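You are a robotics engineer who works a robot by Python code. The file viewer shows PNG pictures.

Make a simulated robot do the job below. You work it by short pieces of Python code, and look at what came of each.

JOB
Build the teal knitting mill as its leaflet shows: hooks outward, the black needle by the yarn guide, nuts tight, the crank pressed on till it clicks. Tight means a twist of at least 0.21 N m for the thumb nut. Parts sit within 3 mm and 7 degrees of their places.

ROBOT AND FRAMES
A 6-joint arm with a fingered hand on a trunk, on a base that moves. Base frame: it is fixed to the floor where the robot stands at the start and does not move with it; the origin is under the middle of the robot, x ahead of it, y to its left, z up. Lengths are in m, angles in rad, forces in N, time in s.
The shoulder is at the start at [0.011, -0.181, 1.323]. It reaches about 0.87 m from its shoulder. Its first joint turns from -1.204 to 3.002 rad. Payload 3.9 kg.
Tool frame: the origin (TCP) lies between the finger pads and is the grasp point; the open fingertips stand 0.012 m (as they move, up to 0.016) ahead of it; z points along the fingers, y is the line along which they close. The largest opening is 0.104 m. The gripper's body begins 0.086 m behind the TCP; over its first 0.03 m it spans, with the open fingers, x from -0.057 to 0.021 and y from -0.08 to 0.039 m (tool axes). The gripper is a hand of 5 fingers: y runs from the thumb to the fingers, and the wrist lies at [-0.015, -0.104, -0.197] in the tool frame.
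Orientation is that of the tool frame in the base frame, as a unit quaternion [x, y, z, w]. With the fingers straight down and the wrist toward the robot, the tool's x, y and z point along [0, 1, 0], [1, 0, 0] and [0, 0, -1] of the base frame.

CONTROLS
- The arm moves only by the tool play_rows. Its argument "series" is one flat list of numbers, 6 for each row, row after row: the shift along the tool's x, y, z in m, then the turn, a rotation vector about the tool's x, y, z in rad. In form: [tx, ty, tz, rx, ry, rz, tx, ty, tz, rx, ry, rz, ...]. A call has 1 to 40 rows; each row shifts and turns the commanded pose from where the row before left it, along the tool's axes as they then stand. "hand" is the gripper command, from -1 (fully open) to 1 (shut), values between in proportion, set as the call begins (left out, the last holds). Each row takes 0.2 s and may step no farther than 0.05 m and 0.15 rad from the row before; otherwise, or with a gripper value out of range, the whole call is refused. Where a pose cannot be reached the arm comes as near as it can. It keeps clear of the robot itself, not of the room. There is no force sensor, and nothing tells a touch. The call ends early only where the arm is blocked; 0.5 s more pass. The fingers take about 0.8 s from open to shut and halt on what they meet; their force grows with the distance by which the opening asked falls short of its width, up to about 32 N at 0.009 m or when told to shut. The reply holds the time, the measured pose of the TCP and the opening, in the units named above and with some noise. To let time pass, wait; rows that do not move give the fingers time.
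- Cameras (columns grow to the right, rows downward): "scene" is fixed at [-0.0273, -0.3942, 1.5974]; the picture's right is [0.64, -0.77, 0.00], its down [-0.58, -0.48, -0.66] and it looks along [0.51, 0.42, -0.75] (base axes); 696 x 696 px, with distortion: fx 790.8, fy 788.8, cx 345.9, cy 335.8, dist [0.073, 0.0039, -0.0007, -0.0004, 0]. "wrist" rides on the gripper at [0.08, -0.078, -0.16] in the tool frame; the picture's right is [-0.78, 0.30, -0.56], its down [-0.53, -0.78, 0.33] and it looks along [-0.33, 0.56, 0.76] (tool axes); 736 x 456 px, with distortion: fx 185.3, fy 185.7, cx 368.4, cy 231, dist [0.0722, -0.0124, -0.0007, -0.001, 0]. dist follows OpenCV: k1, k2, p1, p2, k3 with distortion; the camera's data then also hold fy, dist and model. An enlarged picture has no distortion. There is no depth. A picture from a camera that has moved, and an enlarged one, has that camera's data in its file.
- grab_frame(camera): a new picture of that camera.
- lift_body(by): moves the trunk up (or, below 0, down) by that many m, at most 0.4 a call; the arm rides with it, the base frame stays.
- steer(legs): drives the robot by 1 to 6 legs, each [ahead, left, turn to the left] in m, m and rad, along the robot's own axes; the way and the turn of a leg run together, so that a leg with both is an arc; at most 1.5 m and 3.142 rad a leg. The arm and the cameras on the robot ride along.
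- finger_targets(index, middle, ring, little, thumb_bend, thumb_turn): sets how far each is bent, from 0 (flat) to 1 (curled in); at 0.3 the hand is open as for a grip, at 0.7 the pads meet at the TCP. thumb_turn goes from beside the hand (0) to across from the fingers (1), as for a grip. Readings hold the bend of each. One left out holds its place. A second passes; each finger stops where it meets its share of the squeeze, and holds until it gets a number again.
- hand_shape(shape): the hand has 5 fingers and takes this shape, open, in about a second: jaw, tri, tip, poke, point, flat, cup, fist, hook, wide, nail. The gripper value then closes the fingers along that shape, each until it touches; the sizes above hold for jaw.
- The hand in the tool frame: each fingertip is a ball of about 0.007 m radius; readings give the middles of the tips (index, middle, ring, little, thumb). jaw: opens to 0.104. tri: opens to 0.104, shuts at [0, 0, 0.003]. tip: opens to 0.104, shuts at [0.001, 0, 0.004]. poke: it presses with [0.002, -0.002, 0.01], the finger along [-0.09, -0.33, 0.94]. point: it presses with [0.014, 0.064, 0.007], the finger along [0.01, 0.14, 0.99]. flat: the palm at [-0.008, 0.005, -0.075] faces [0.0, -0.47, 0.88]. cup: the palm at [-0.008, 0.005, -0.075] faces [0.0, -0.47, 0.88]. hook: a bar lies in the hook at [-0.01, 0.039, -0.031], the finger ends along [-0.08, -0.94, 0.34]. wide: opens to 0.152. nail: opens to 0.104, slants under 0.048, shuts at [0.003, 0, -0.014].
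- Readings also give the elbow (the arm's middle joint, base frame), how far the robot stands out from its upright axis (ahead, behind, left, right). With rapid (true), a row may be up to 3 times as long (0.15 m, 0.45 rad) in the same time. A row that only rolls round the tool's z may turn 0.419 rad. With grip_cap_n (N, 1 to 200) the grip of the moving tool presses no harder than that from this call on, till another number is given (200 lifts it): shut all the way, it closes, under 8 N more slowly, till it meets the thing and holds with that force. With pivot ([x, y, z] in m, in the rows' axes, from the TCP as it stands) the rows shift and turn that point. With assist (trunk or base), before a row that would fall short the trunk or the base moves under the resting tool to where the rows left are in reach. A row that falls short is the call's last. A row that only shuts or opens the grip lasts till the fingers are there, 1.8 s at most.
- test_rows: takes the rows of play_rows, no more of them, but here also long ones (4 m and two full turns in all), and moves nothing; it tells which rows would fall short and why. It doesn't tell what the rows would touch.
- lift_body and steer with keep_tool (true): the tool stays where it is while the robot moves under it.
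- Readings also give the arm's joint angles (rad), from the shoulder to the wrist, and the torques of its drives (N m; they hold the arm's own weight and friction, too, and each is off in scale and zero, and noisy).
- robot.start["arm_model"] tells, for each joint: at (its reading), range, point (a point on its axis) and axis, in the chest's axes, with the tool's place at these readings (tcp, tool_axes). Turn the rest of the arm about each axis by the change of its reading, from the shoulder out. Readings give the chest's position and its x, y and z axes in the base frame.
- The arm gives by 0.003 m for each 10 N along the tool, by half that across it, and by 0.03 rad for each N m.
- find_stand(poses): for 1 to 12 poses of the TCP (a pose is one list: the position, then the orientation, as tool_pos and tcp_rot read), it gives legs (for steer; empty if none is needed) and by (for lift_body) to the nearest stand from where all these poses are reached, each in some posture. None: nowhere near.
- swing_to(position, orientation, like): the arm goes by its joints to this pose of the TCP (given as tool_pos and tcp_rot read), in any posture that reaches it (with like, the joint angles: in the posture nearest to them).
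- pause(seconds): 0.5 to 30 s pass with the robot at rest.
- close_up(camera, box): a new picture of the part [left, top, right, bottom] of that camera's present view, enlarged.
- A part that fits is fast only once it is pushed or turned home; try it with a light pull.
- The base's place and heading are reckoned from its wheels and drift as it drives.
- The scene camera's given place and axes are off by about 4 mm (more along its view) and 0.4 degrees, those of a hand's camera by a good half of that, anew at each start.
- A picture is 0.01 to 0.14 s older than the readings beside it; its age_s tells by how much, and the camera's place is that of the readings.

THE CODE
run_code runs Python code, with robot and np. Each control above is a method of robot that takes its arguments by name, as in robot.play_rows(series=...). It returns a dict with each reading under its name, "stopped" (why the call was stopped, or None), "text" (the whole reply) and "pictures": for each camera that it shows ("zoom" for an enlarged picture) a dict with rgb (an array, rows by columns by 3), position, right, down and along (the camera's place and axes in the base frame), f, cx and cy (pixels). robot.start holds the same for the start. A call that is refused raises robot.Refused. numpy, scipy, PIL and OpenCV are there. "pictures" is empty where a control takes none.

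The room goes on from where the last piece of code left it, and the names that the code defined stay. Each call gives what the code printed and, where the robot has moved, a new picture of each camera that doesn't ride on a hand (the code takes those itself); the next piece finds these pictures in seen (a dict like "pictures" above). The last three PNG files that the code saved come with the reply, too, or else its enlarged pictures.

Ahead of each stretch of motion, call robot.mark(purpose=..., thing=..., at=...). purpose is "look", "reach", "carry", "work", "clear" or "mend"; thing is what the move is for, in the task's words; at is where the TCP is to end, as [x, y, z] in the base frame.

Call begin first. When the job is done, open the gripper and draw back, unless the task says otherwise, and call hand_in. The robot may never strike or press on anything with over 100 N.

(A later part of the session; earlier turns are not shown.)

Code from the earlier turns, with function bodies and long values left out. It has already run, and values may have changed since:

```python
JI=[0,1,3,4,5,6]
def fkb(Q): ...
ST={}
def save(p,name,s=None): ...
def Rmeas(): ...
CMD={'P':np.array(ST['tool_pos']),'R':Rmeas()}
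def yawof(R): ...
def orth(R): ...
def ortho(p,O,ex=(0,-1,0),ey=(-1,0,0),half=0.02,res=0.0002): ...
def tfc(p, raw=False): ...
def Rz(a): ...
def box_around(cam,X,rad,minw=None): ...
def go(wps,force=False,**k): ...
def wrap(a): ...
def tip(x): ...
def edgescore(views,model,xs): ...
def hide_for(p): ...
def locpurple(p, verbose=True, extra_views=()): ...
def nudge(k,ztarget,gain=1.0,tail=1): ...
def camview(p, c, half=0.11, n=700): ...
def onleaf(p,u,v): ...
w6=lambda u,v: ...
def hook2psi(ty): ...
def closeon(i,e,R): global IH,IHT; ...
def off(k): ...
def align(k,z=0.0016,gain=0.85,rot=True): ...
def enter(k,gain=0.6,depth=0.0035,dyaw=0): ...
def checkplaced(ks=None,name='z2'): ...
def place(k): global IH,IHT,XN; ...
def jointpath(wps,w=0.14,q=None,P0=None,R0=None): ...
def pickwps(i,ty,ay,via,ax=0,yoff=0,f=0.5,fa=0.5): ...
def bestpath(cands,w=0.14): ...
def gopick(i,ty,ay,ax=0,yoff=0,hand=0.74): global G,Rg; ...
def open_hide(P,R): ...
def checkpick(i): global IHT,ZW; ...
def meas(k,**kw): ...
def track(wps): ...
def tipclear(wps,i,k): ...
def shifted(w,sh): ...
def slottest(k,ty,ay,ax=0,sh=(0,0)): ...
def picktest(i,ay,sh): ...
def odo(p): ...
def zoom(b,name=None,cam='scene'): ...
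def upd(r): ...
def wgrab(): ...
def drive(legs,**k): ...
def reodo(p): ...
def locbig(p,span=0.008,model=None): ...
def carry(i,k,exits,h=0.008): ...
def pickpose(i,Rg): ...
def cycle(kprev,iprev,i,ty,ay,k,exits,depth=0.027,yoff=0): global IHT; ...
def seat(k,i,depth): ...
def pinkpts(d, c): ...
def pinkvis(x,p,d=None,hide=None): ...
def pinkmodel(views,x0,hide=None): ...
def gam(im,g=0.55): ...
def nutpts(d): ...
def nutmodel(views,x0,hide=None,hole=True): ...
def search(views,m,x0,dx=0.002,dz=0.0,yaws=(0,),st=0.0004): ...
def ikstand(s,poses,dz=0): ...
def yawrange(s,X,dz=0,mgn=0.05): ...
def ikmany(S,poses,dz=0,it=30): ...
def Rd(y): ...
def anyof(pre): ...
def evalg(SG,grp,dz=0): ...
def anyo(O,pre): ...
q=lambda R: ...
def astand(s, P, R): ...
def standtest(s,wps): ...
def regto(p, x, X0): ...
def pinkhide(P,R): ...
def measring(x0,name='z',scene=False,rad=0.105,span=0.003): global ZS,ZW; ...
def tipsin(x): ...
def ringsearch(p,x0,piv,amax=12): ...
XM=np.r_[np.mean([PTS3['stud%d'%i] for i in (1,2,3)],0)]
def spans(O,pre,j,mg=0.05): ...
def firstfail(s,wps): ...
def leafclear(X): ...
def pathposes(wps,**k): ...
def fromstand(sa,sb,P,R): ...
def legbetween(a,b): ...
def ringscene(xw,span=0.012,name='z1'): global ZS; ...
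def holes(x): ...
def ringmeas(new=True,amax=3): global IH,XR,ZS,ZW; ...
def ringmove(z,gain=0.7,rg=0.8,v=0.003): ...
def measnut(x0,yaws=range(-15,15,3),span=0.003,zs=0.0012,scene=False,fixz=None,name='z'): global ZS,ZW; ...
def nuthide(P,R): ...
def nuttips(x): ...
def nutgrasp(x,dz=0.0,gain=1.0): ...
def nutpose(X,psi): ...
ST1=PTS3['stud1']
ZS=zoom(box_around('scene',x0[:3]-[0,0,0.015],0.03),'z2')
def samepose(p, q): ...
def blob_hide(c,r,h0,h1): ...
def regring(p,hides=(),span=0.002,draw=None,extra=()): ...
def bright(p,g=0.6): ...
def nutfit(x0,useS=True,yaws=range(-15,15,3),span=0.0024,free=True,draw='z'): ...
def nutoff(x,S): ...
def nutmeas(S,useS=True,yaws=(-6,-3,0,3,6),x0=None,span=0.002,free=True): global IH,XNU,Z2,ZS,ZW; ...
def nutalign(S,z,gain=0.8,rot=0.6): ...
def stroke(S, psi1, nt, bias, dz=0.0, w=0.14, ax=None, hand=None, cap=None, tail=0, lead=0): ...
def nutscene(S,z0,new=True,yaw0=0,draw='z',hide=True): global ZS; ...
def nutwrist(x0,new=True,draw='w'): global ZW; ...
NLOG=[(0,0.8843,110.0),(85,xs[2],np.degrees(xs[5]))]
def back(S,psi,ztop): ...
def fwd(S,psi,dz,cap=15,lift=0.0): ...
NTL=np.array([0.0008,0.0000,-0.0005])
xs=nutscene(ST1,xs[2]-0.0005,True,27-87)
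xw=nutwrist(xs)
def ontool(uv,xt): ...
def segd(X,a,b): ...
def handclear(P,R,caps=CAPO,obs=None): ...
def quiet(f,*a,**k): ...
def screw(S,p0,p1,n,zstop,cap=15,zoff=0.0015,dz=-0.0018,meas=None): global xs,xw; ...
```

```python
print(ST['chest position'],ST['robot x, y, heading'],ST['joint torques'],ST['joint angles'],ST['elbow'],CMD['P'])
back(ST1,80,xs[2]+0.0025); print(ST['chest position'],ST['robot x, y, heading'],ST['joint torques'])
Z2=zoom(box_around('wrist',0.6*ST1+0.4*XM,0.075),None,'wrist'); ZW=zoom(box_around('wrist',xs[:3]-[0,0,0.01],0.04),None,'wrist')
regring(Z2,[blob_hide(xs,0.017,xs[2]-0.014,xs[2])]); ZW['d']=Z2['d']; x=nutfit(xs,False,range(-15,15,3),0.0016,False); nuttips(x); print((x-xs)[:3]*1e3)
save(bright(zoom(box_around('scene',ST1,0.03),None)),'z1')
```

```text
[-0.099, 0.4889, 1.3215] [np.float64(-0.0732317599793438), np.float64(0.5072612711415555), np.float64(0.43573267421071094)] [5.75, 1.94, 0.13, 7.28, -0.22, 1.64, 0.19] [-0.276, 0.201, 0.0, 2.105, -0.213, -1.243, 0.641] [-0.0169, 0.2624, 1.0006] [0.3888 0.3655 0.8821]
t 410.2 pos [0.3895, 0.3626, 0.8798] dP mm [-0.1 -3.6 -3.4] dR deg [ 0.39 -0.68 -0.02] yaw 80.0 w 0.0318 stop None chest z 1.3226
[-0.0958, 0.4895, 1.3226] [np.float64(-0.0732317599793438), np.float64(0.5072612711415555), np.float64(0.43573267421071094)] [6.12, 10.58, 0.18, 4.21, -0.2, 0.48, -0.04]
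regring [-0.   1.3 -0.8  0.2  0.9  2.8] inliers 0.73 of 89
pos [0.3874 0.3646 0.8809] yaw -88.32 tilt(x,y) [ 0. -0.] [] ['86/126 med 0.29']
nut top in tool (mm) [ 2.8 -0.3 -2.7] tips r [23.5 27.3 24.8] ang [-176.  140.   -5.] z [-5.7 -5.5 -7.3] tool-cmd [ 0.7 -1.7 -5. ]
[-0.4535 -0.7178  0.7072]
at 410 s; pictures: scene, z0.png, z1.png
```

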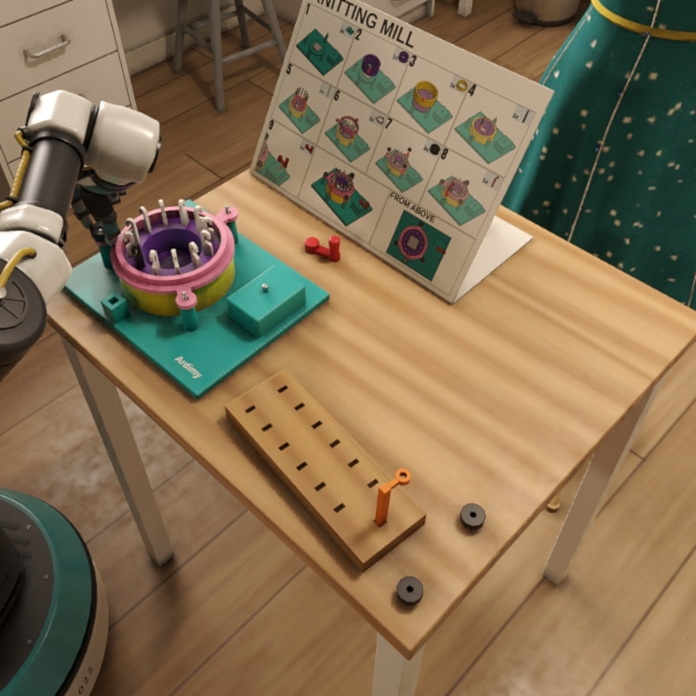

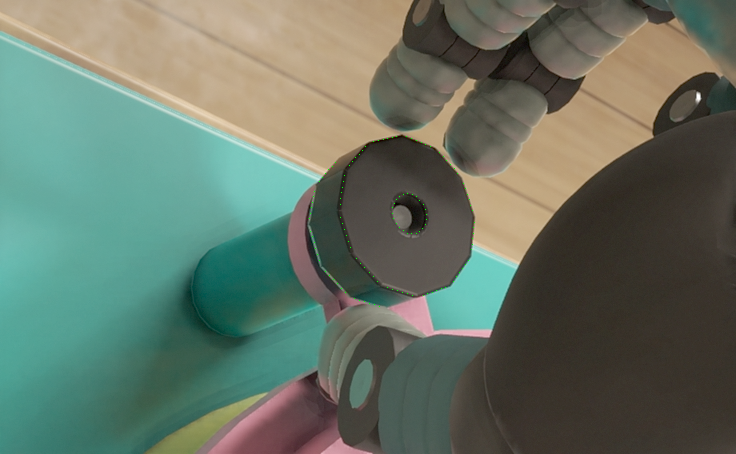

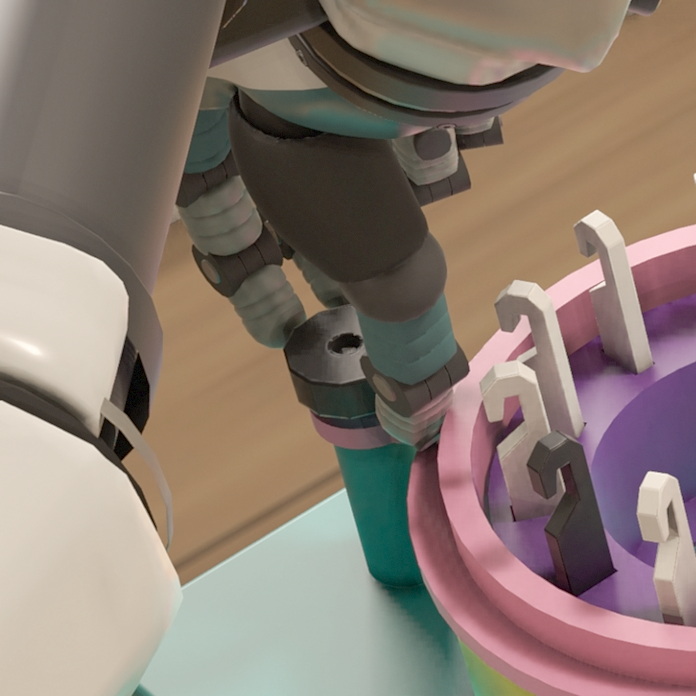

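```python
def recentre(S,x,move=True,depth=-0.0008):
    # anchor the tracked aim on the nut as the wrist camera sees it
    P,R=tfc(ZW); e=R.T@(x[:3]-P); CMD['P']=np.r_[S[:2],xs[2]]-CMD['R']@e
    if move:
        Q=np.r_[S[:2],xs[2]]-CMD['R']@np.r_[NTL[:2],depth]; go([(CMD['P']+0.85*(Q-CMD['P']),None)],ease=False); CMD['P']=Q
NB_=np.zeros(3); NTL=np.array([0.0004,0.0,-0.0008])
recentre(ST1,x)
def onestroke(S,p1,cap,dz=-0.0006):
    global xs,xw
    p0=yawof(CMD['R']); tq0=ST['joint torques'][-1]; quiet(fwd,S,p1,dz,cap); y0=np.degrees(xs[5])-(p0-p1); z0=xs[2]
    xs=quiet(nutscene,S,z0-0.0002,True,y0); NLOG.append((NLOG[-1][0]+p0-p1,xs[2],np.degrees(xs[5])))
    print('t %.0f turned %d z %.5f lag %.1f off %s J7 %.2f (open %.2f) dP %s dyaw %.2f w %.4f'%(ST['time'],NLOG[-1][0],xs[2],wrap(np.degrees(xs[5])-y0),((xs[:2]-S[:2])*1e3).round(1),ST['joint torques'][-1],tq0,((ST['tool_pos']-CMD['P'])*1e3).round(1),wrap(yawof(Rmeas())-p1),ST['gripper_width']),np.array(ST['fingertips'])[[0,1,4],0]*1e3)
    return z0-xs[2]
onestroke(ST1,-5,20); xw=nutwrist(xs); print(ST['joint torques'])
```

```text
t 410.8 pos [0.3877, 0.3639, 0.8818] dP mm [-1.  -1.4  2.7] dR deg [ 0.4  -0.56 -0.25] yaw 79.8 w 0.0318 stop None chest z 1.3226
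t 414 turned 1379 z 0.87996 lag 2.0 off [ 0. -0.] J7 -0.07 (open -0.01) dP [-1.6 -2.2  2.3] dyaw 0.14 w 0.0175 [ 9.2 -7.8  0. ]
nut top in tool (mm) [ 0.9  0.9 -1. ] tips r [17.  17.5 18.7] ang [-167.  134.  -13.] z [-4.1 -4.7 -5.5] tool-cmd [-0.7 -1.1  1.6]
wrist: z 0.8815 yaw -169.0 off [ 0.3 -0.7] tilt [-0.6  0.2]
[3.28, 2.9, 0.14, 6.16, -1.1, 0.19, -0.07]
at 414 s; pictures: scene, z0.png, w0.png
```

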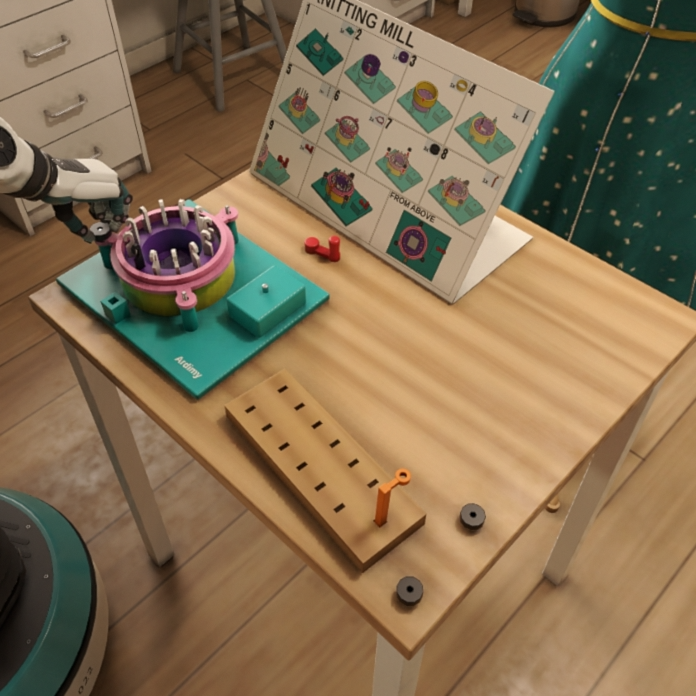

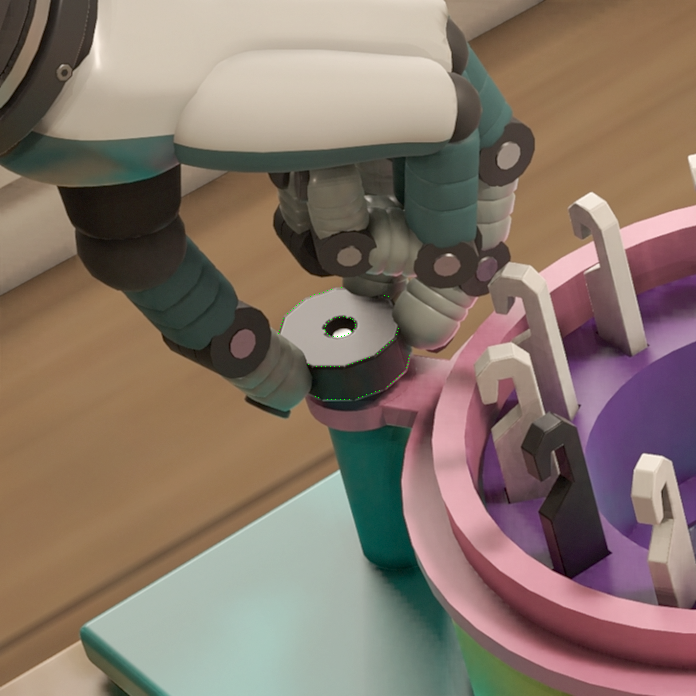

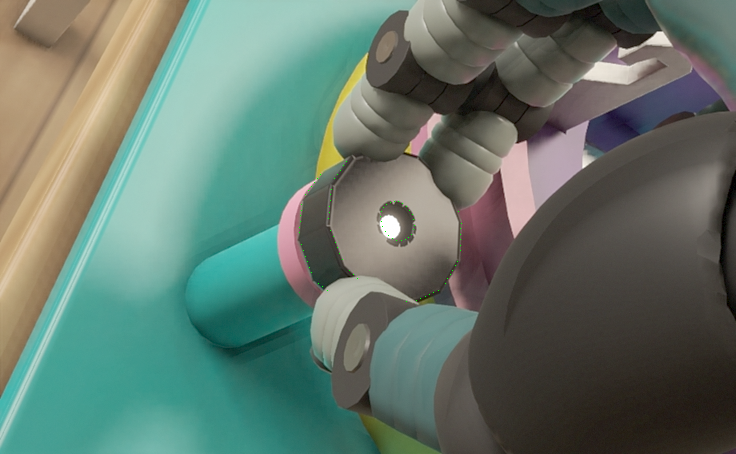

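```python
def backc(S,p0,depth=-0.0008):
    global xw
    quiet(back,S,p0,xs[2]+depth-0.0005); xw=quiet(nutwrist,xs); P,R=tfc(ZW); e=R.T@(xw[:3]-P); err=e-np.r_[NTL[:2],depth]
    big=np.abs(err[:2]).max()>0.002 or abs(err[2])>0.0025
    print('   open: nut in tool',(e*1e3).round(1),'yaw change %.1f'%wrap(np.degrees(xw[5]-xs[5])),'recentre' if big else '')
    if big: quiet(recentre,S,xw,True,depth)
    return err
def screw(S,p0,p1,n,cap=20,depth=-0.0008):
    global xw
    for it in range(n):
        err=backc(S,p0,depth); big=np.abs(err[:2]).max()>0.002 or abs(err[2])>0.0025; Rb=CMD['R'].copy()
        d=onestroke(S,p1,cap)
        if not big: CMD['P']=CMD['P']-0.5*(Rb@err)
        if d<0.00012 or abs(ST['joint torques'][-1])>0.25 or np.abs(xs[:2]-S[:2]).max()>0.0005: break
    xw=nutwrist(xs); print(ST['joint torques'])
screw(ST1,80,-5,2)
```

```text
open: nut in tool [ 1.   0.3 -0.4] yaw change 0.7 
t 422 turned 1464 z 0.87965 lag 2.1 off [ 0.1 -0.1] J7 0.01 (open 0.00) dP [-1.7 -1.2  1.6] dyaw -0.35 w 0.0165 [  9.9 -10.   -1.3]
   open: nut in tool [ 0.4 -0.  -2.4] yaw change 2.7 
t 430 turned 1549 z 0.87959 lag -10.5 off [ 0. -0.] J7 0.08 (open 0.00) dP [-0.2 -0.9  2.6] dyaw -0.02 w 0.0150 [ 8.7 -8.1 -3.9]
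nut top in tool (mm) [-0.3  0.  -1.7] tips r [16.7 17.6 17.4] ang [ 15. -44. 175.] z [-5.2 -5.1 -4.9] tool-cmd [0.7 0.6 1.4]
wrist: z 0.8806 yaw 12.2 off [ 0.5 -0.1] tilt [1.8 0.1]
[2.95, 3.64, 0.09, 5.82, -1.35, -0.02, 0.08]
at 429 s; pictures: scene, z0.png, w0.png
```

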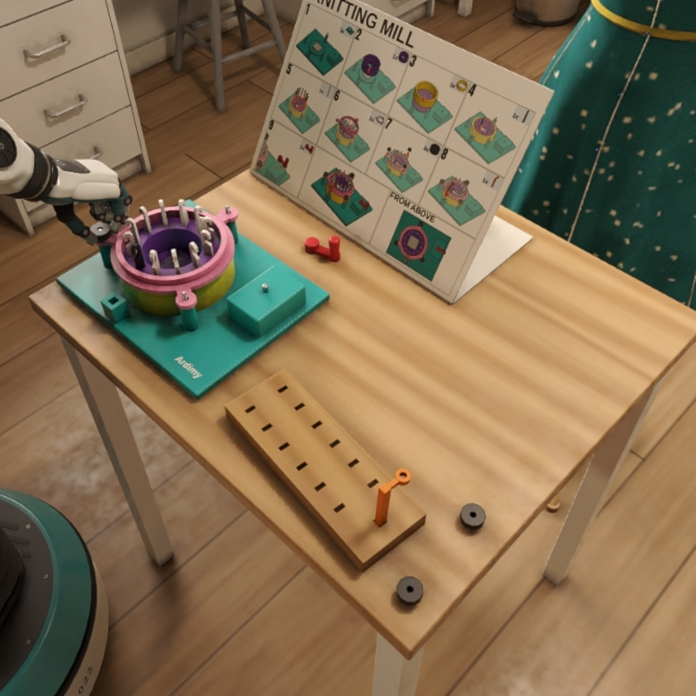

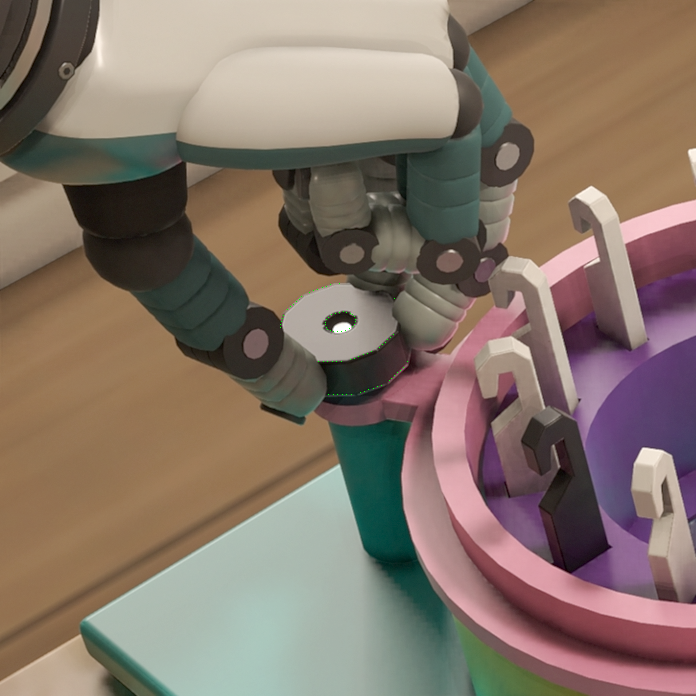

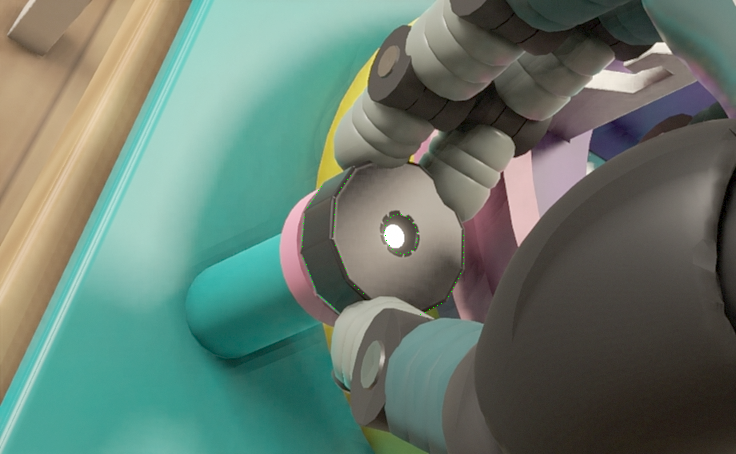

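```python
def bore(p,x,res=0.00004): return gam(ortho(p,x[:3],half=0.0065,res=res),0.6)
t1=bore(ZW,xw); x410=x.copy(); t0_=bore(Z2,x410); t2=bore(ZS,xs)
save(np.hstack([t0_,t1,t2]),'z0'); print([(a,round(b,5),round(c,1)) for a,b,c in NLOG[-6:]])
```

```text
[(1123, np.float64(0.88064), np.float64(83.7)), (1209, np.float64(0.88033), np.float64(-5.0)), (1294, np.float64(0.88023), np.float64(-87.7)), (np.float64(1379.0), np.float64(0.87996), np.float64(-170.6)), (np.float64(1464.0), np.float64(0.87965), np.float64(106.5)), (np.float64(1549.0), np.float64(0.87959), np.float64(10.9))]
at 429 s; pictures: z0.png
```

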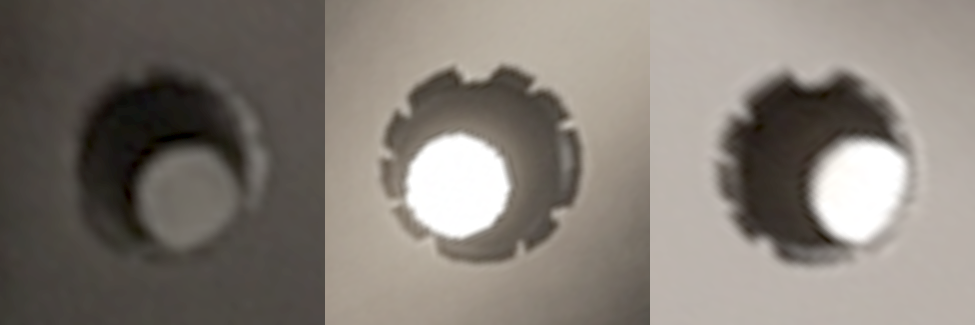

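```python
BORE=[t1]
screw(ST1,80,-5,1,cap=22); BORE.append(bore(ZW,xw)); save(np.hstack(BORE[-4:]),'z1')
```

```text
open: nut in tool [ 0.8  0.7 -0.9] yaw change 1.6 
t 438 turned 1634 z 0.87945 lag -5.0 off [-0.  0.] J7 0.33 (open -0.01) dP [-1.4 -3.1  1.9] dyaw 0.64 w 0.0160 [  9.9 -10.   -8.1]
nut top in tool (mm) [ 2.6  0.3 -1.7] tips r [17.2 17.5 17.3] ang [ 95.  24. -71.] z [-4.1 -4.1 -3.1] tool-cmd [ 0.1 -3.   0.4]
wrist: z 0.8803 yaw -74.8 off [ 0.7 -1.2] tilt [0.9 1.4]
[4.2, 1.65, 0.05, 7.18, -0.5, 0.54, 0.33]
at 438 s; pictures: scene, z0.png, w0.png, z1.png
```

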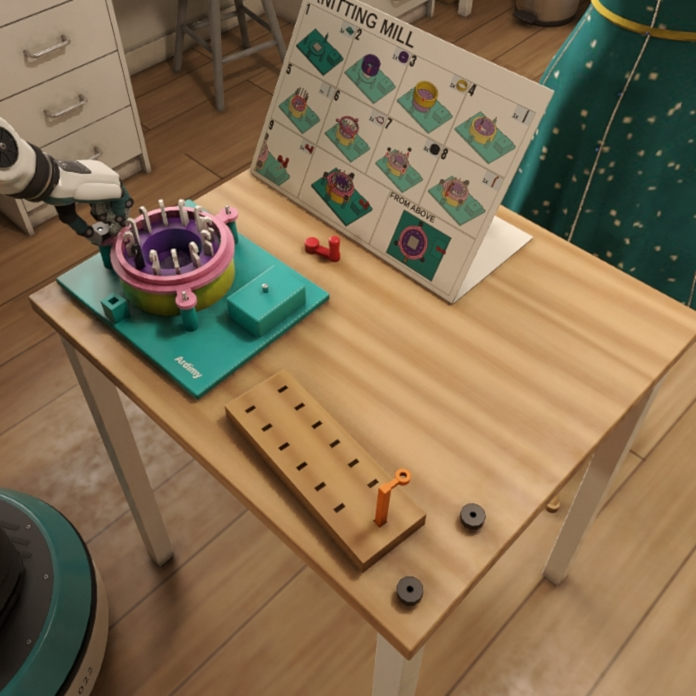

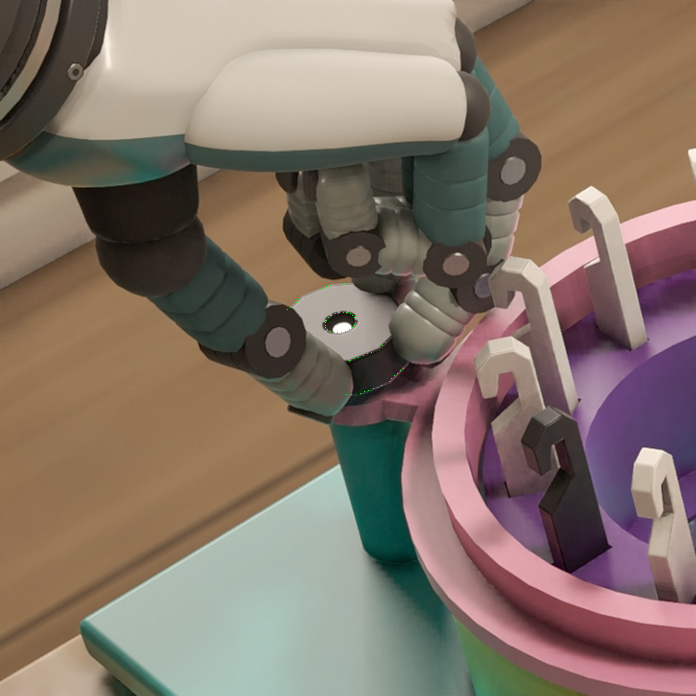

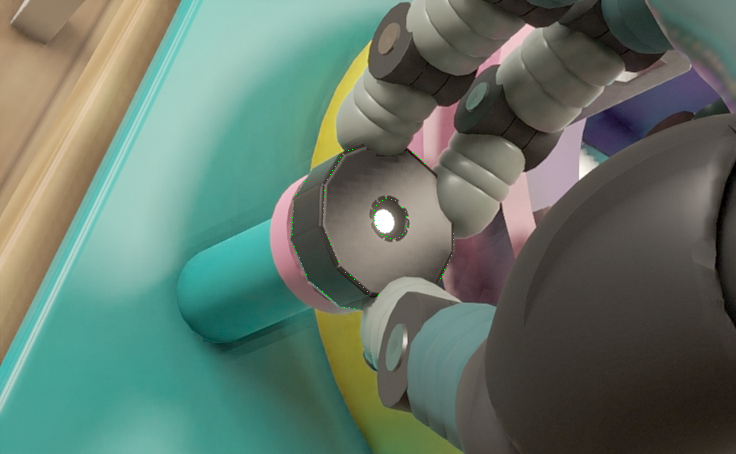

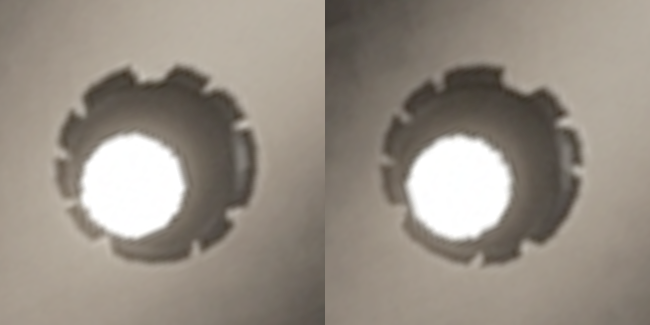

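```python
TQ=[np.array(ST['joint torques'])]; QJ=np.array(ST['joint angles'])
xs[5]=np.radians(-77)
err=backc(ST1,48,-0.0015); d=onestroke(ST1,-3,200,dz=-0.0003); xw=nutwrist(xs); print(ST['joint torques']); BORE.append(bore(ZW,xw)); save(np.hstack(BORE[-4:]),'z1')
```

```text
open: nut in tool [ 0.3 -0.1 -2.4] yaw change 2.0 
t 444 turned 1685 z 0.87956 lag -7.6 off [-0.1  0.1] J7 0.20 (open -0.08) dP [-2.  -2.4  1.2] dyaw 0.09 w 0.0139 [ 13.  -10.3  -8.4]
nut top in tool (mm) [ 0.8  0.9 -2.6] tips r [16.7 17.  17.1] ang [179.  91. -15.] z [-4.6 -4.4 -4.2] tool-cmd [-0.  -1.7 -0.3]
wrist: z 0.8801 yaw -135.0 off [ 0.9 -1.4] tilt [-0.4  1.8]
[4.71, 2.99, 0.14, 7.94, -0.99, 1.13, 0.2]
at 444 s; pictures: scene, z0.png, w0.png, z1.png
```

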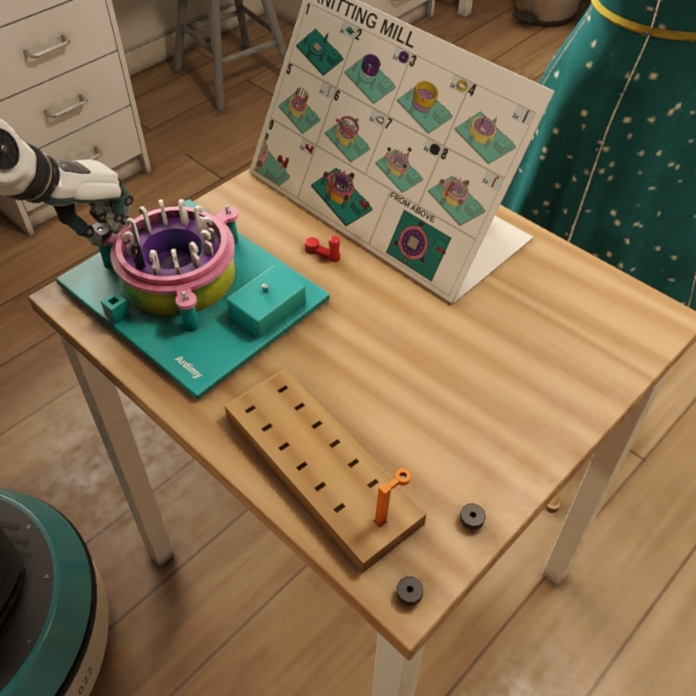

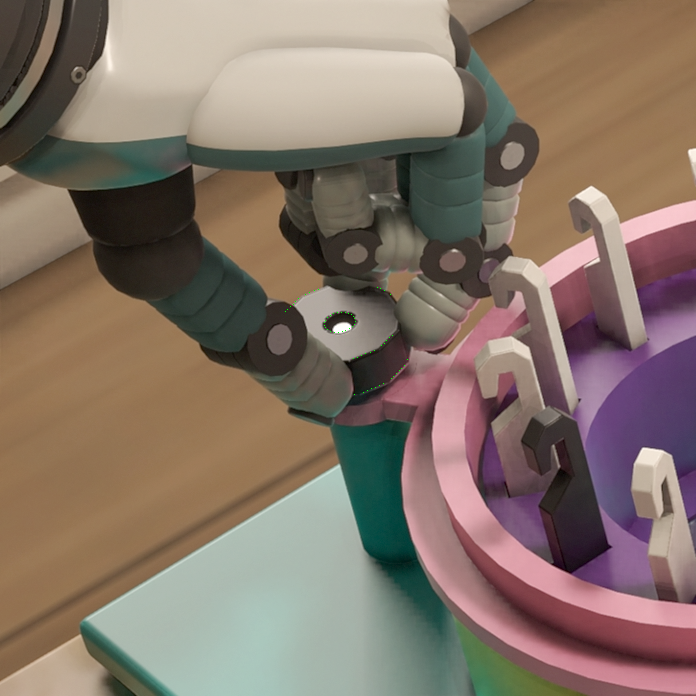

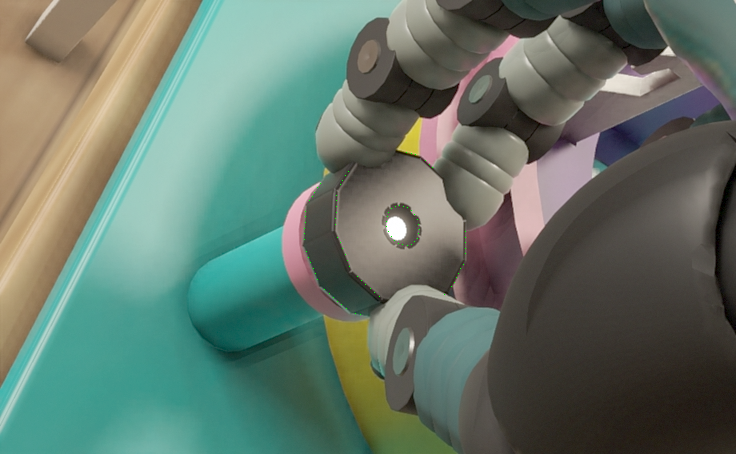

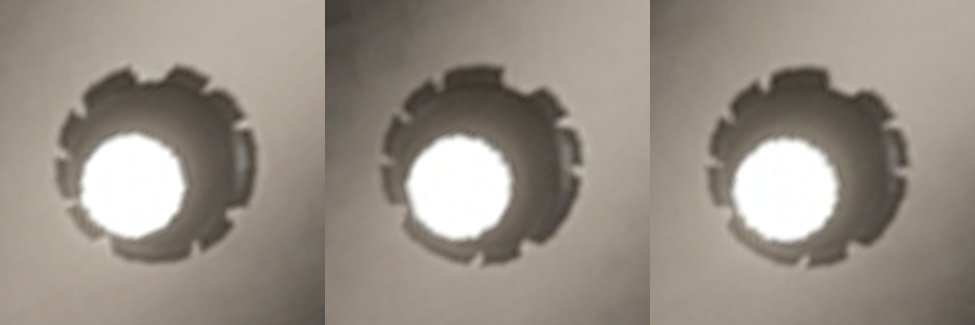

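```python
def jac(q=None,X=None):
    q=np.array(ST['joint angles'])[JI] if q is None else q; p,Rt,pts,axs=fkb(q[None]); cR=orth(np.array(ST['chest axes']).T)
    c=p[0]+Rt[0]@np.array([0.001,0,0.003]); return np.c_[np.cross(axs[0],c-pts[0])@cR.T,axs[0]@cR.T]
J=jac(); print(J.round(3))
D={'A':[3.49,2.97,0,5.93,-0.68,0.86,0.03],'B':[4.33,1.81,0,6.88,-0.33,0.72,0.13],'C':[5.75,1.94,0,7.28,-0.22,1.64,0.19],'D':[3.28,2.9,0,6.16,-1.1,0.19,-0.07],'E':[2.95,3.64,0,5.82,-1.35,-0.02,0.08],'F':[4.2,1.65,0,7.18,-0.5,0.54,0.33],'G':[4.71,2.99,0,7.94,-0.99,1.13,0.2]}
base=np.mean([D[k] for k in 'ABCD'],0); sig=np.array([0.5,0.5,0.4,0.12,0.12,0.03])
def wrench(tau,J,base):
    d=(np.array(tau)-base)[JI]; A=np.vstack([J/sig[:,None],np.diag([0,0,0,1/0.08,1/0.08,0])]); b=np.r_[d/sig,np.zeros(6)]; w=np.linalg.lstsq(A,b,rcond=None)[0]; return w,(A@w-b)[:6],np.sqrt(np.linalg.inv(A.T@A)[5,5])
for k in D: w,r_,s_=wrench(D[k],J,base); print(k,'F',w[:3].round(1),'T',w[3:].round(3),'res',r_.round(1),'sd',s_.round(3))
print(ST['bend'],ST['fingertips'])
```

```text
[[ 0.404  0.187  0.347  0.419 -0.908  0.   ]
 [ 0.173 -0.28   0.133 -0.87  -0.402  0.287]
 [ 0.086  0.141  0.398  0.465 -0.861  0.204]
 [-0.076  0.175 -0.105  0.829  0.505  0.239]
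 [ 0.158  0.121  0.102  0.402 -0.836  0.373]
 [ 0.014  0.036  0.01   0.647 -0.029 -0.762]]
A F [ 1.5 -1.  -1.8] T [ 0.012 -0.014  0.019] res [ 1.1 -0.5 -0.2 -0.  -0.5 -0.1] sd 0.065
B F [-1.9  1.2  0.9] T [-0.005  0.011 -0.051] res [-0.7  0.1  0.1 -0.1  0.3  0. ] sd 0.065
C F [2.3 3.1 0.2] T [ 0.    -0.002  0.038] res [ 0.1  0.  -0.   0.  -0.1 -0. ] sd 0.065
D F [-1.9 -3.3  0.7] T [-0.007  0.005 -0.007] res [-0.4  0.4  0.1  0.1  0.2  0. ] sd 0.065
E F [-1.3 -4.7  0.2] T [ 0.003  0.006 -0.255] res [-0.2 -0.4 -0.  -0.2  0.1 -0. ] sd 0.065
F F [-3.1  0.9  2.2] T [-0.007  0.008 -0.331] res [-0.6  0.3  0.1  0.   0.3  0. ] sd 0.065
G F [-0.5 -0.2  3.5] T [ 0.01  -0.014 -0.131] res [ 1.  -0.3 -0.2  0.  -0.5 -0.1] sd 0.065
[0.66, 0.66, 1.0, 1.0, 0.62, 1.0] [[0.013, 0.0121, 0.0026], [-0.0103, 0.0134, 0.0028], [-0.025, -0.004, -0.0663], [-0.0359, -0.0066, -0.0701], [-0.0084, -0.0138, 0.0006]]
at 444 s; pictures: none, as the robot has not moved
```

```python
r=upd(robot.finger_targets(thumb_turn=0.87)); print(r['text'][:600]); print(ST['bend'],ST['fingertips'],ST['joint torques'])
w,r_,s_=wrench(ST['joint torques'],jac(),base); print('F',w[:3].round(1),'T',w[3:].round(3))
xw=nutwrist(xs); BORE.append(bore(ZW,xw)); save(np.hstack(BORE[-4:]),'z1')
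```

```text
time: 445.1
tool_pos: [0.3865, 0.3549, 0.8783]
tcp_rot: [0.728, 0.685, 0.019, 0.02]
gripper_width: 0.019
shape: fingers
bend: [0.63, 0.68, 1.0, 1.0, 0.62, 1.0]
fingertips: [[0.0128, 0.0148, 0.0043], [-0.0101, 0.0123, 0.0019], [-0.025, -0.004, -0.0663], [-0.0359, -0.0066, -0.0701], [-0.005, -0.0146, 0.0008]]
joint angles: [-0.288, 0.213, 0.0, 2.115, -0.188, -1.229, 0.614]
joint torques: [6.13, 0.36, 0.21, 8.42, 0.43, 1.86, 0.54]
elbow: [-0.0179, 0.2544, 1.0045]
trunk travel left (down, up): [-0.425, 0.032]
robot x, y, heading: [-0.0722, 0.5075, 0.422]
stands out: [0.4, 0.306, 0.289, 0.389]
ches
[0.63, 0.68, 1.0, 1.0, 0.62, 1.0] [[0.0128, 0.0148, 0.0043], [-0.0101, 0.0123, 0.0019], [-0.025, -0.004, -0.0663], [-0.0359, -0.0066, -0.0701], [-0.005, -0.0146, 0.0008]] [6.13, 0.36, 0.21, 8.42, 0.43, 1.86, 0.54]
F [-0.4  7.4  2.3] T [-0.002 -0.006 -0.237]
nut top in tool (mm) [ 3.4  1.4 -2.6] tips r [16.6 17.6 17.9] ang [167.  83. -19.] z [-6.2 -3.4 -4.2] tool-cmd [-1.4 -3.3  0.5]
wrist: z 0.8808 yaw -136.0 off [ 0.2 -0.4] tilt [0.2 1.7]
at 445 s; pictures: scene, w0.png, z1.png
```

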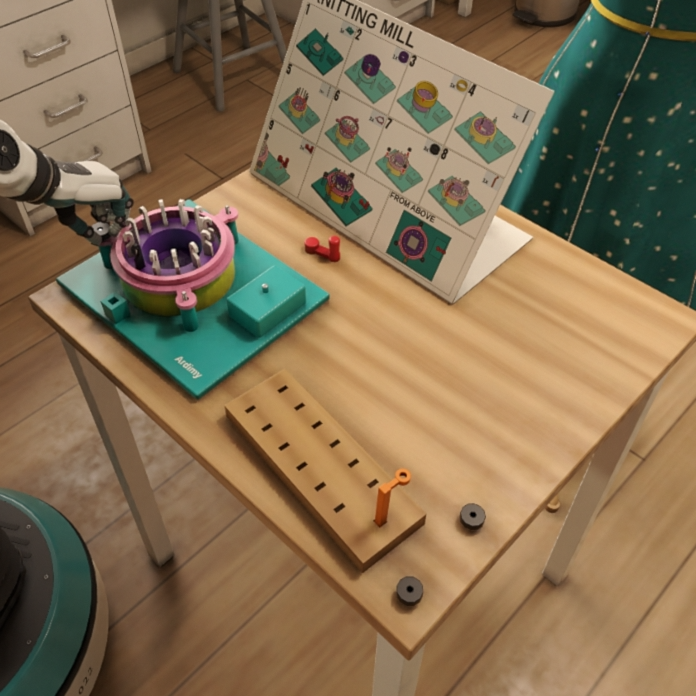

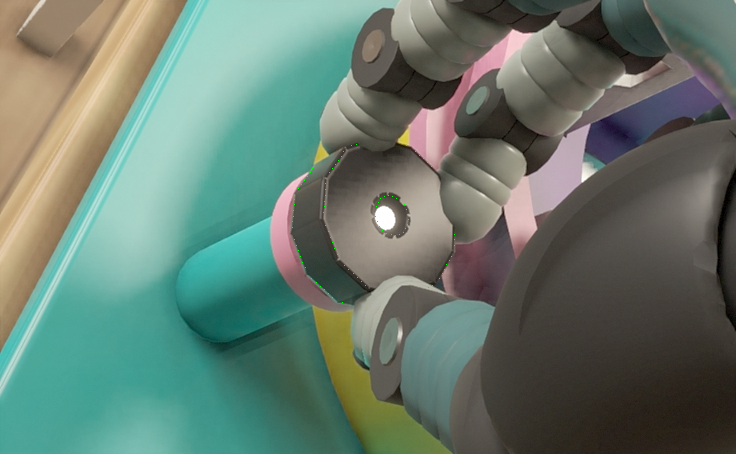

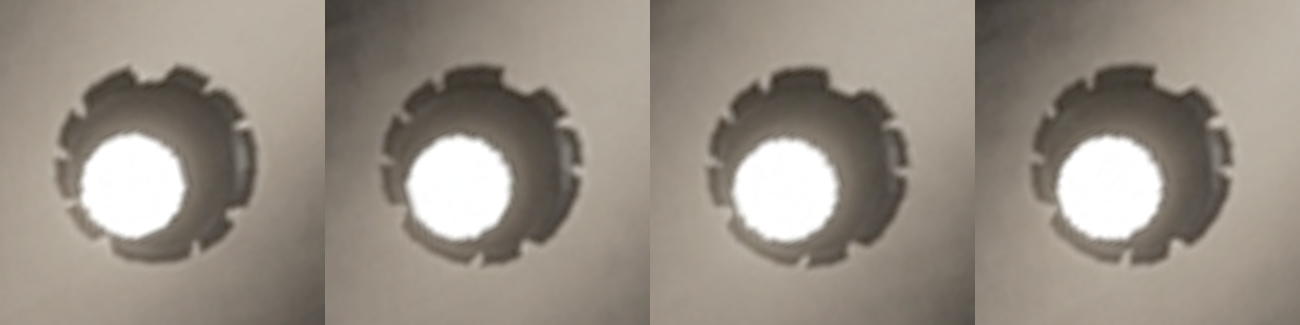

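```python
NTL=np.array([-0.0045,0.0,-0.0008]); xs[5]=xw[5]
def back2(S,psi,ztop,nt0,cap=24):
    # as back(), sliding the hand to the new offset while it swings
    P=CMD['P'].copy(); R0=CMD['R']; d=psi-yawof(R0); n=int(np.ceil(abs(np.radians(d))/0.148)); wts=np.r_[0.5,np.ones(n-1),0.5]; s=np.cumsum(wts)/wts.sum(); wps=[]
    for t in np.r_[0,0,s]:
        R=Rz(d*t)@R0; Q=np.array(S)-R@(nt0+(NTL-nt0)*t); Q[2]=ztop; wps.append((Q,R))
    wps[0]=((P+wps[0][0])/2,R0)
    return go(wps,w=0.1495,ease=False,hand=0.38,cap=cap)
back2(ST1,50,xs[2]-0.001,np.array([0.0004,0,-0.0008])); print(ST['shape'],ST['bend'],ST['fingertips'],ST['joint torques']); xw=nutwrist(xs)
```

```text
t 448.2 pos [0.3818, 0.3676, 0.8808] dP mm [-2.7 -0.6  2.2] dR deg [ 0.3  -0.5   0.02] yaw 50.0 w 0.0327 stop None chest z 1.3226
tri [0.58, 0.58, 0.95, 0.96, 0.57, 1.0] [[0.0101, 0.0223, 0.004], [-0.0093, 0.0232, 0.0037], [-0.025, -0.007, -0.0552], [-0.0363, -0.0091, -0.0629], [-0.0005, -0.024, 0.0037]] [3.29, 9.57, 0.21, 5.09, -0.71, 0.9, 0.02]
nut top in tool (mm) [-5.4  0.1 -1.7] tips r [27.4 23.7 24.2] ang [-139.  177.   -5.] z [-4.2 -3.8 -7.1] tool-cmd [-0.8  0.4  0.8]
wrist: z 0.8810 yaw -136.5 off [ 0.1 -0.2] tilt [-1.3 -0.5]
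at 448 s; pictures: scene, w0.png
```

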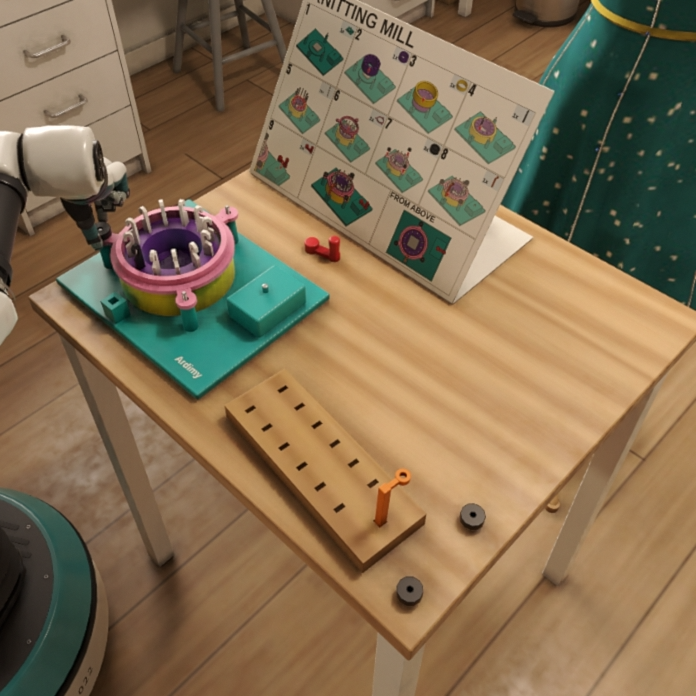

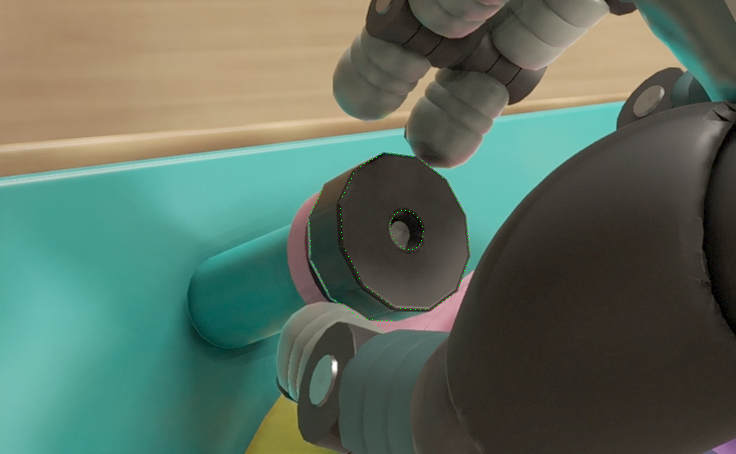

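```python
tq_open=np.array(ST['joint torques'])
r=upd(robot.finger_targets(middle=0.72,thumb_bend=0.72)); print(ST['bend'],ST['fingertips'],ST['joint torques'])
w,r_,s_=wrench(ST['joint torques'],jac(),tq_open); print('F',w[:3].round(1),'T',w[3:].round(3),s_)
xw=nutwrist(xs)
```

```text
[0.58, 0.59, 0.95, 0.96, 0.71, 1.0] [[0.0101, 0.0223, 0.004], [-0.0119, 0.0191, 0.0059], [-0.025, -0.007, -0.0552], [-0.0363, -0.0091, -0.0629], [-0.0003, -0.0142, 0.0056]] [6.38, 8.4, 0.22, 5.12, -1.06, 1.93, -0.01]
F [ 6.9  4.2 -3.3] T [-0.024  0.004 -0.017] 0.06982722307006105
nut top in tool (mm) [-6.8  3.9  0.2] tips r [25.1 16.4 18.8] ang [-132.  168.  -14.] z [-2.9 -4.8 -6.5] tool-cmd [-2.7 -1.1  1.2]
wrist: z 0.8798 yaw -136.0 off [1.7 0.4] tilt [-1.   0.2]
at 449 s; pictures: scene, w0.png
```

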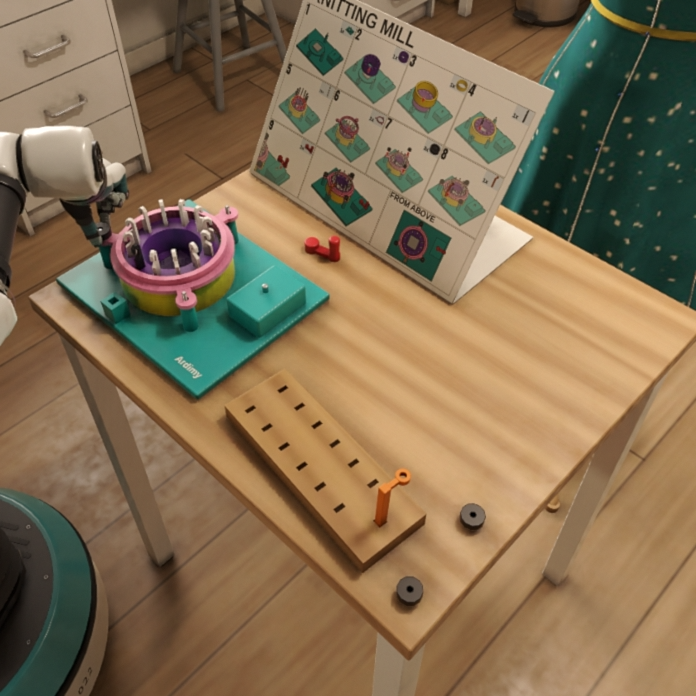

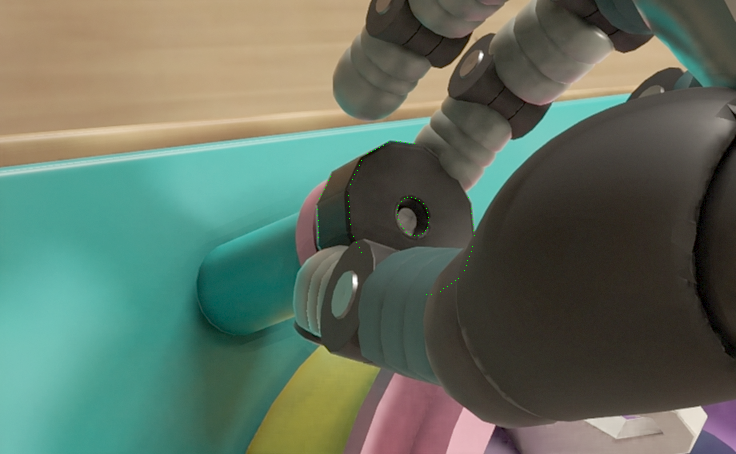

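```python
def turnonly(S,psi,nt,dz=0.0):
    R0=CMD['R']; d=psi-yawof(R0); n=max(1,int(np.ceil(abs(np.radians(d))/0.12))); wts=np.r_[0.5,np.ones(n-1),0.5]; s=np.cumsum(wts)/wts.sum(); z0=CMD['P'][2]; nt0=R0.T@(np.r_[S[:2],z0]-CMD['P']); wps=[]
    for t in s:
        R=Rz(d*t)@R0; Q=np.array(S)-R@(nt0+(nt-nt0)*t); Q[2]=z0+dz*t; wps.append((Q,R))
    return go(wps,w=0.1495,ease=False)
turnonly(ST1,-2,np.array([-0.0035,0.001,0])); print(ST['bend'],ST['fingertips'],ST['joint torques'])
w,r_,s_=wrench(ST['joint torques'],jac(),base); print('F',w[:3].round(1),'T',w[3:].round(3),s_)
xw=nutwrist(xs); BORE.append(bore(ZW,xw)); save(np.hstack(BORE[-4:]),'z1')
```

```text
t 451.8 pos [0.3823, 0.3674, 0.8802] dP mm [-4.7 -1.4  1.6] dR deg [ 0.14 -0.32  0.24] yaw -1.8 w 0.0256 stop None chest z 1.3228
[0.58, 0.57, 0.95, 0.96, 0.7, 1.0] [[0.0101, 0.0223, 0.004], [-0.0119, 0.0217, 0.0063], [-0.025, -0.007, -0.0552], [-0.0363, -0.0091, -0.0629], [-0.0106, -0.0122, 0.0045]] [6.02, 4.34, 0.1, 6.78, -1.13, 1.43, 0.2]
F [ 5.3 -1.3 -0.3] T [ 0.015  0.013 -0.13 ] 0.06405527082974526
nut top in tool (mm) [-4.2  5.6 -1. ] tips r [22.1 18.2 18.6] ang [174. 109. -26.] z [-4.2 -6.1 -6.4] tool-cmd [-3.2  0.3  1.1]
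wrist: z 0.8809 yaw -135.7 off [ 1.5 -0.7] tilt [-0.3  1.7]
at 452 s; pictures: scene, w0.png, z1.png
```

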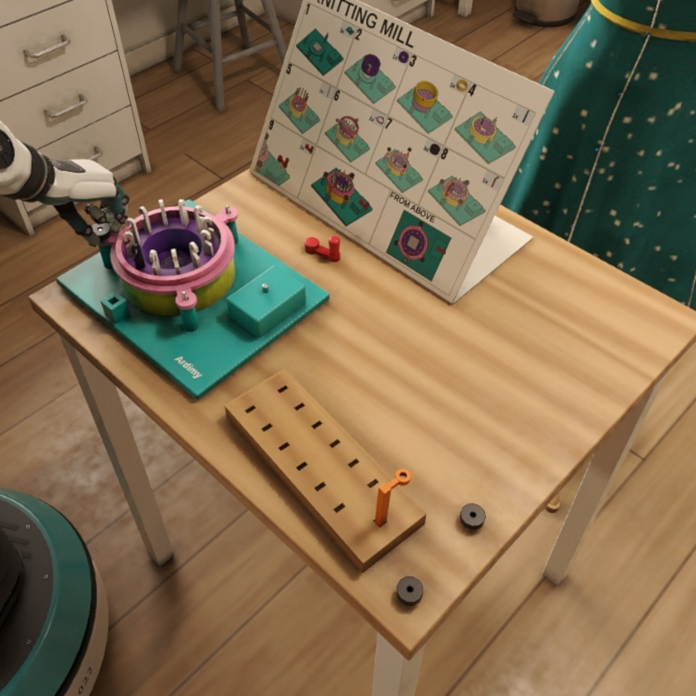

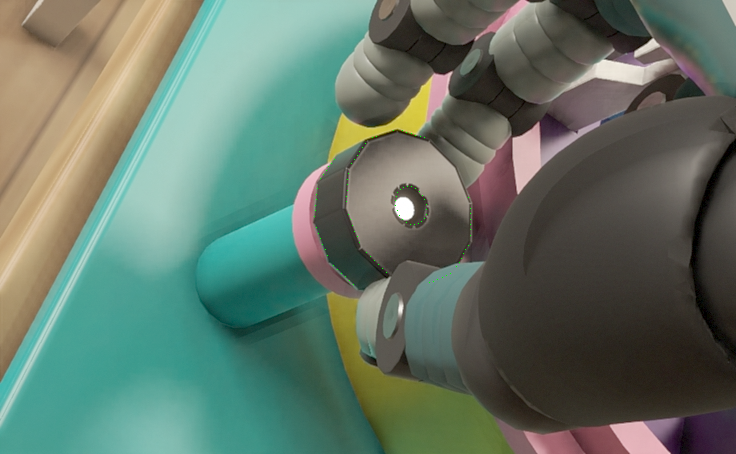

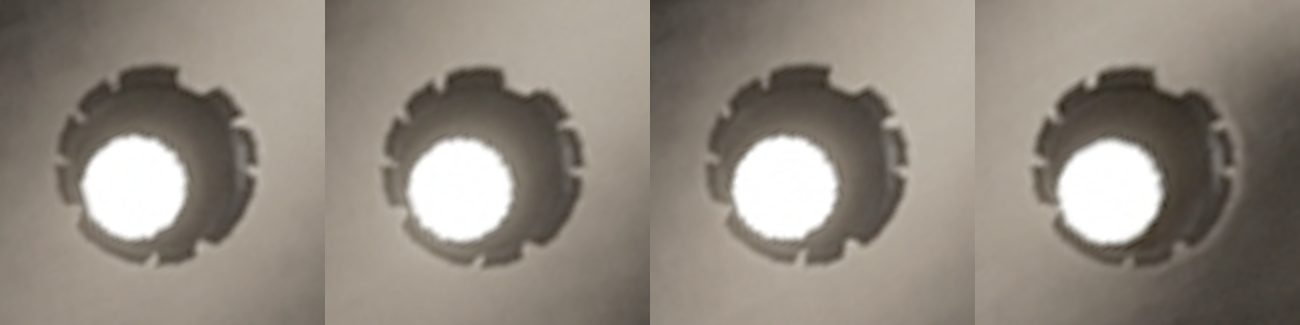

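```python
r=upd(robot.finger_targets(index=0.57,middle=0.55,thumb_bend=0.56,thumb_turn=0.85)); print(ST['bend'],ST['fingertips'],ST['joint torques']); tq_open_end=np.array(ST['joint torques'])
w,r_,s_=wrench(tq_open_end,jac(),base); print('open: F',w[:3].round(1),'T',w[3:].round(3),s_)
xw=nutwrist(xs)
```

```text
[0.56, 0.58, 0.95, 0.96, 0.57, 0.9] [[0.0063, 0.0246, 0.0041], [-0.0124, 0.02, 0.0059], [-0.025, -0.007, -0.0552], [-0.0363, -0.0091, -0.0629], [0.0175, -0.0327, 0.004]] [3.61, 3.21, 0.13, 6.72, -1.11, 0.58, -0.06]
open: F [-0.9 -2.6  1.4] T [ 0.003 -0.007  0.05 ] 0.06412845433045701
nut top in tool (mm) [-4.5  1.8 -3.2] tips r [25.6 20.4 40.4] ang [159. 111. -79.] z [-6.1 -8.  -9.4] tool-cmd [-0.6  0.5 -0.8]
wrist: z 0.8810 yaw -136.0 off [ 0.  -0.6] tilt [-0.1  1.3]
at 453 s; pictures: scene, w0.png
```

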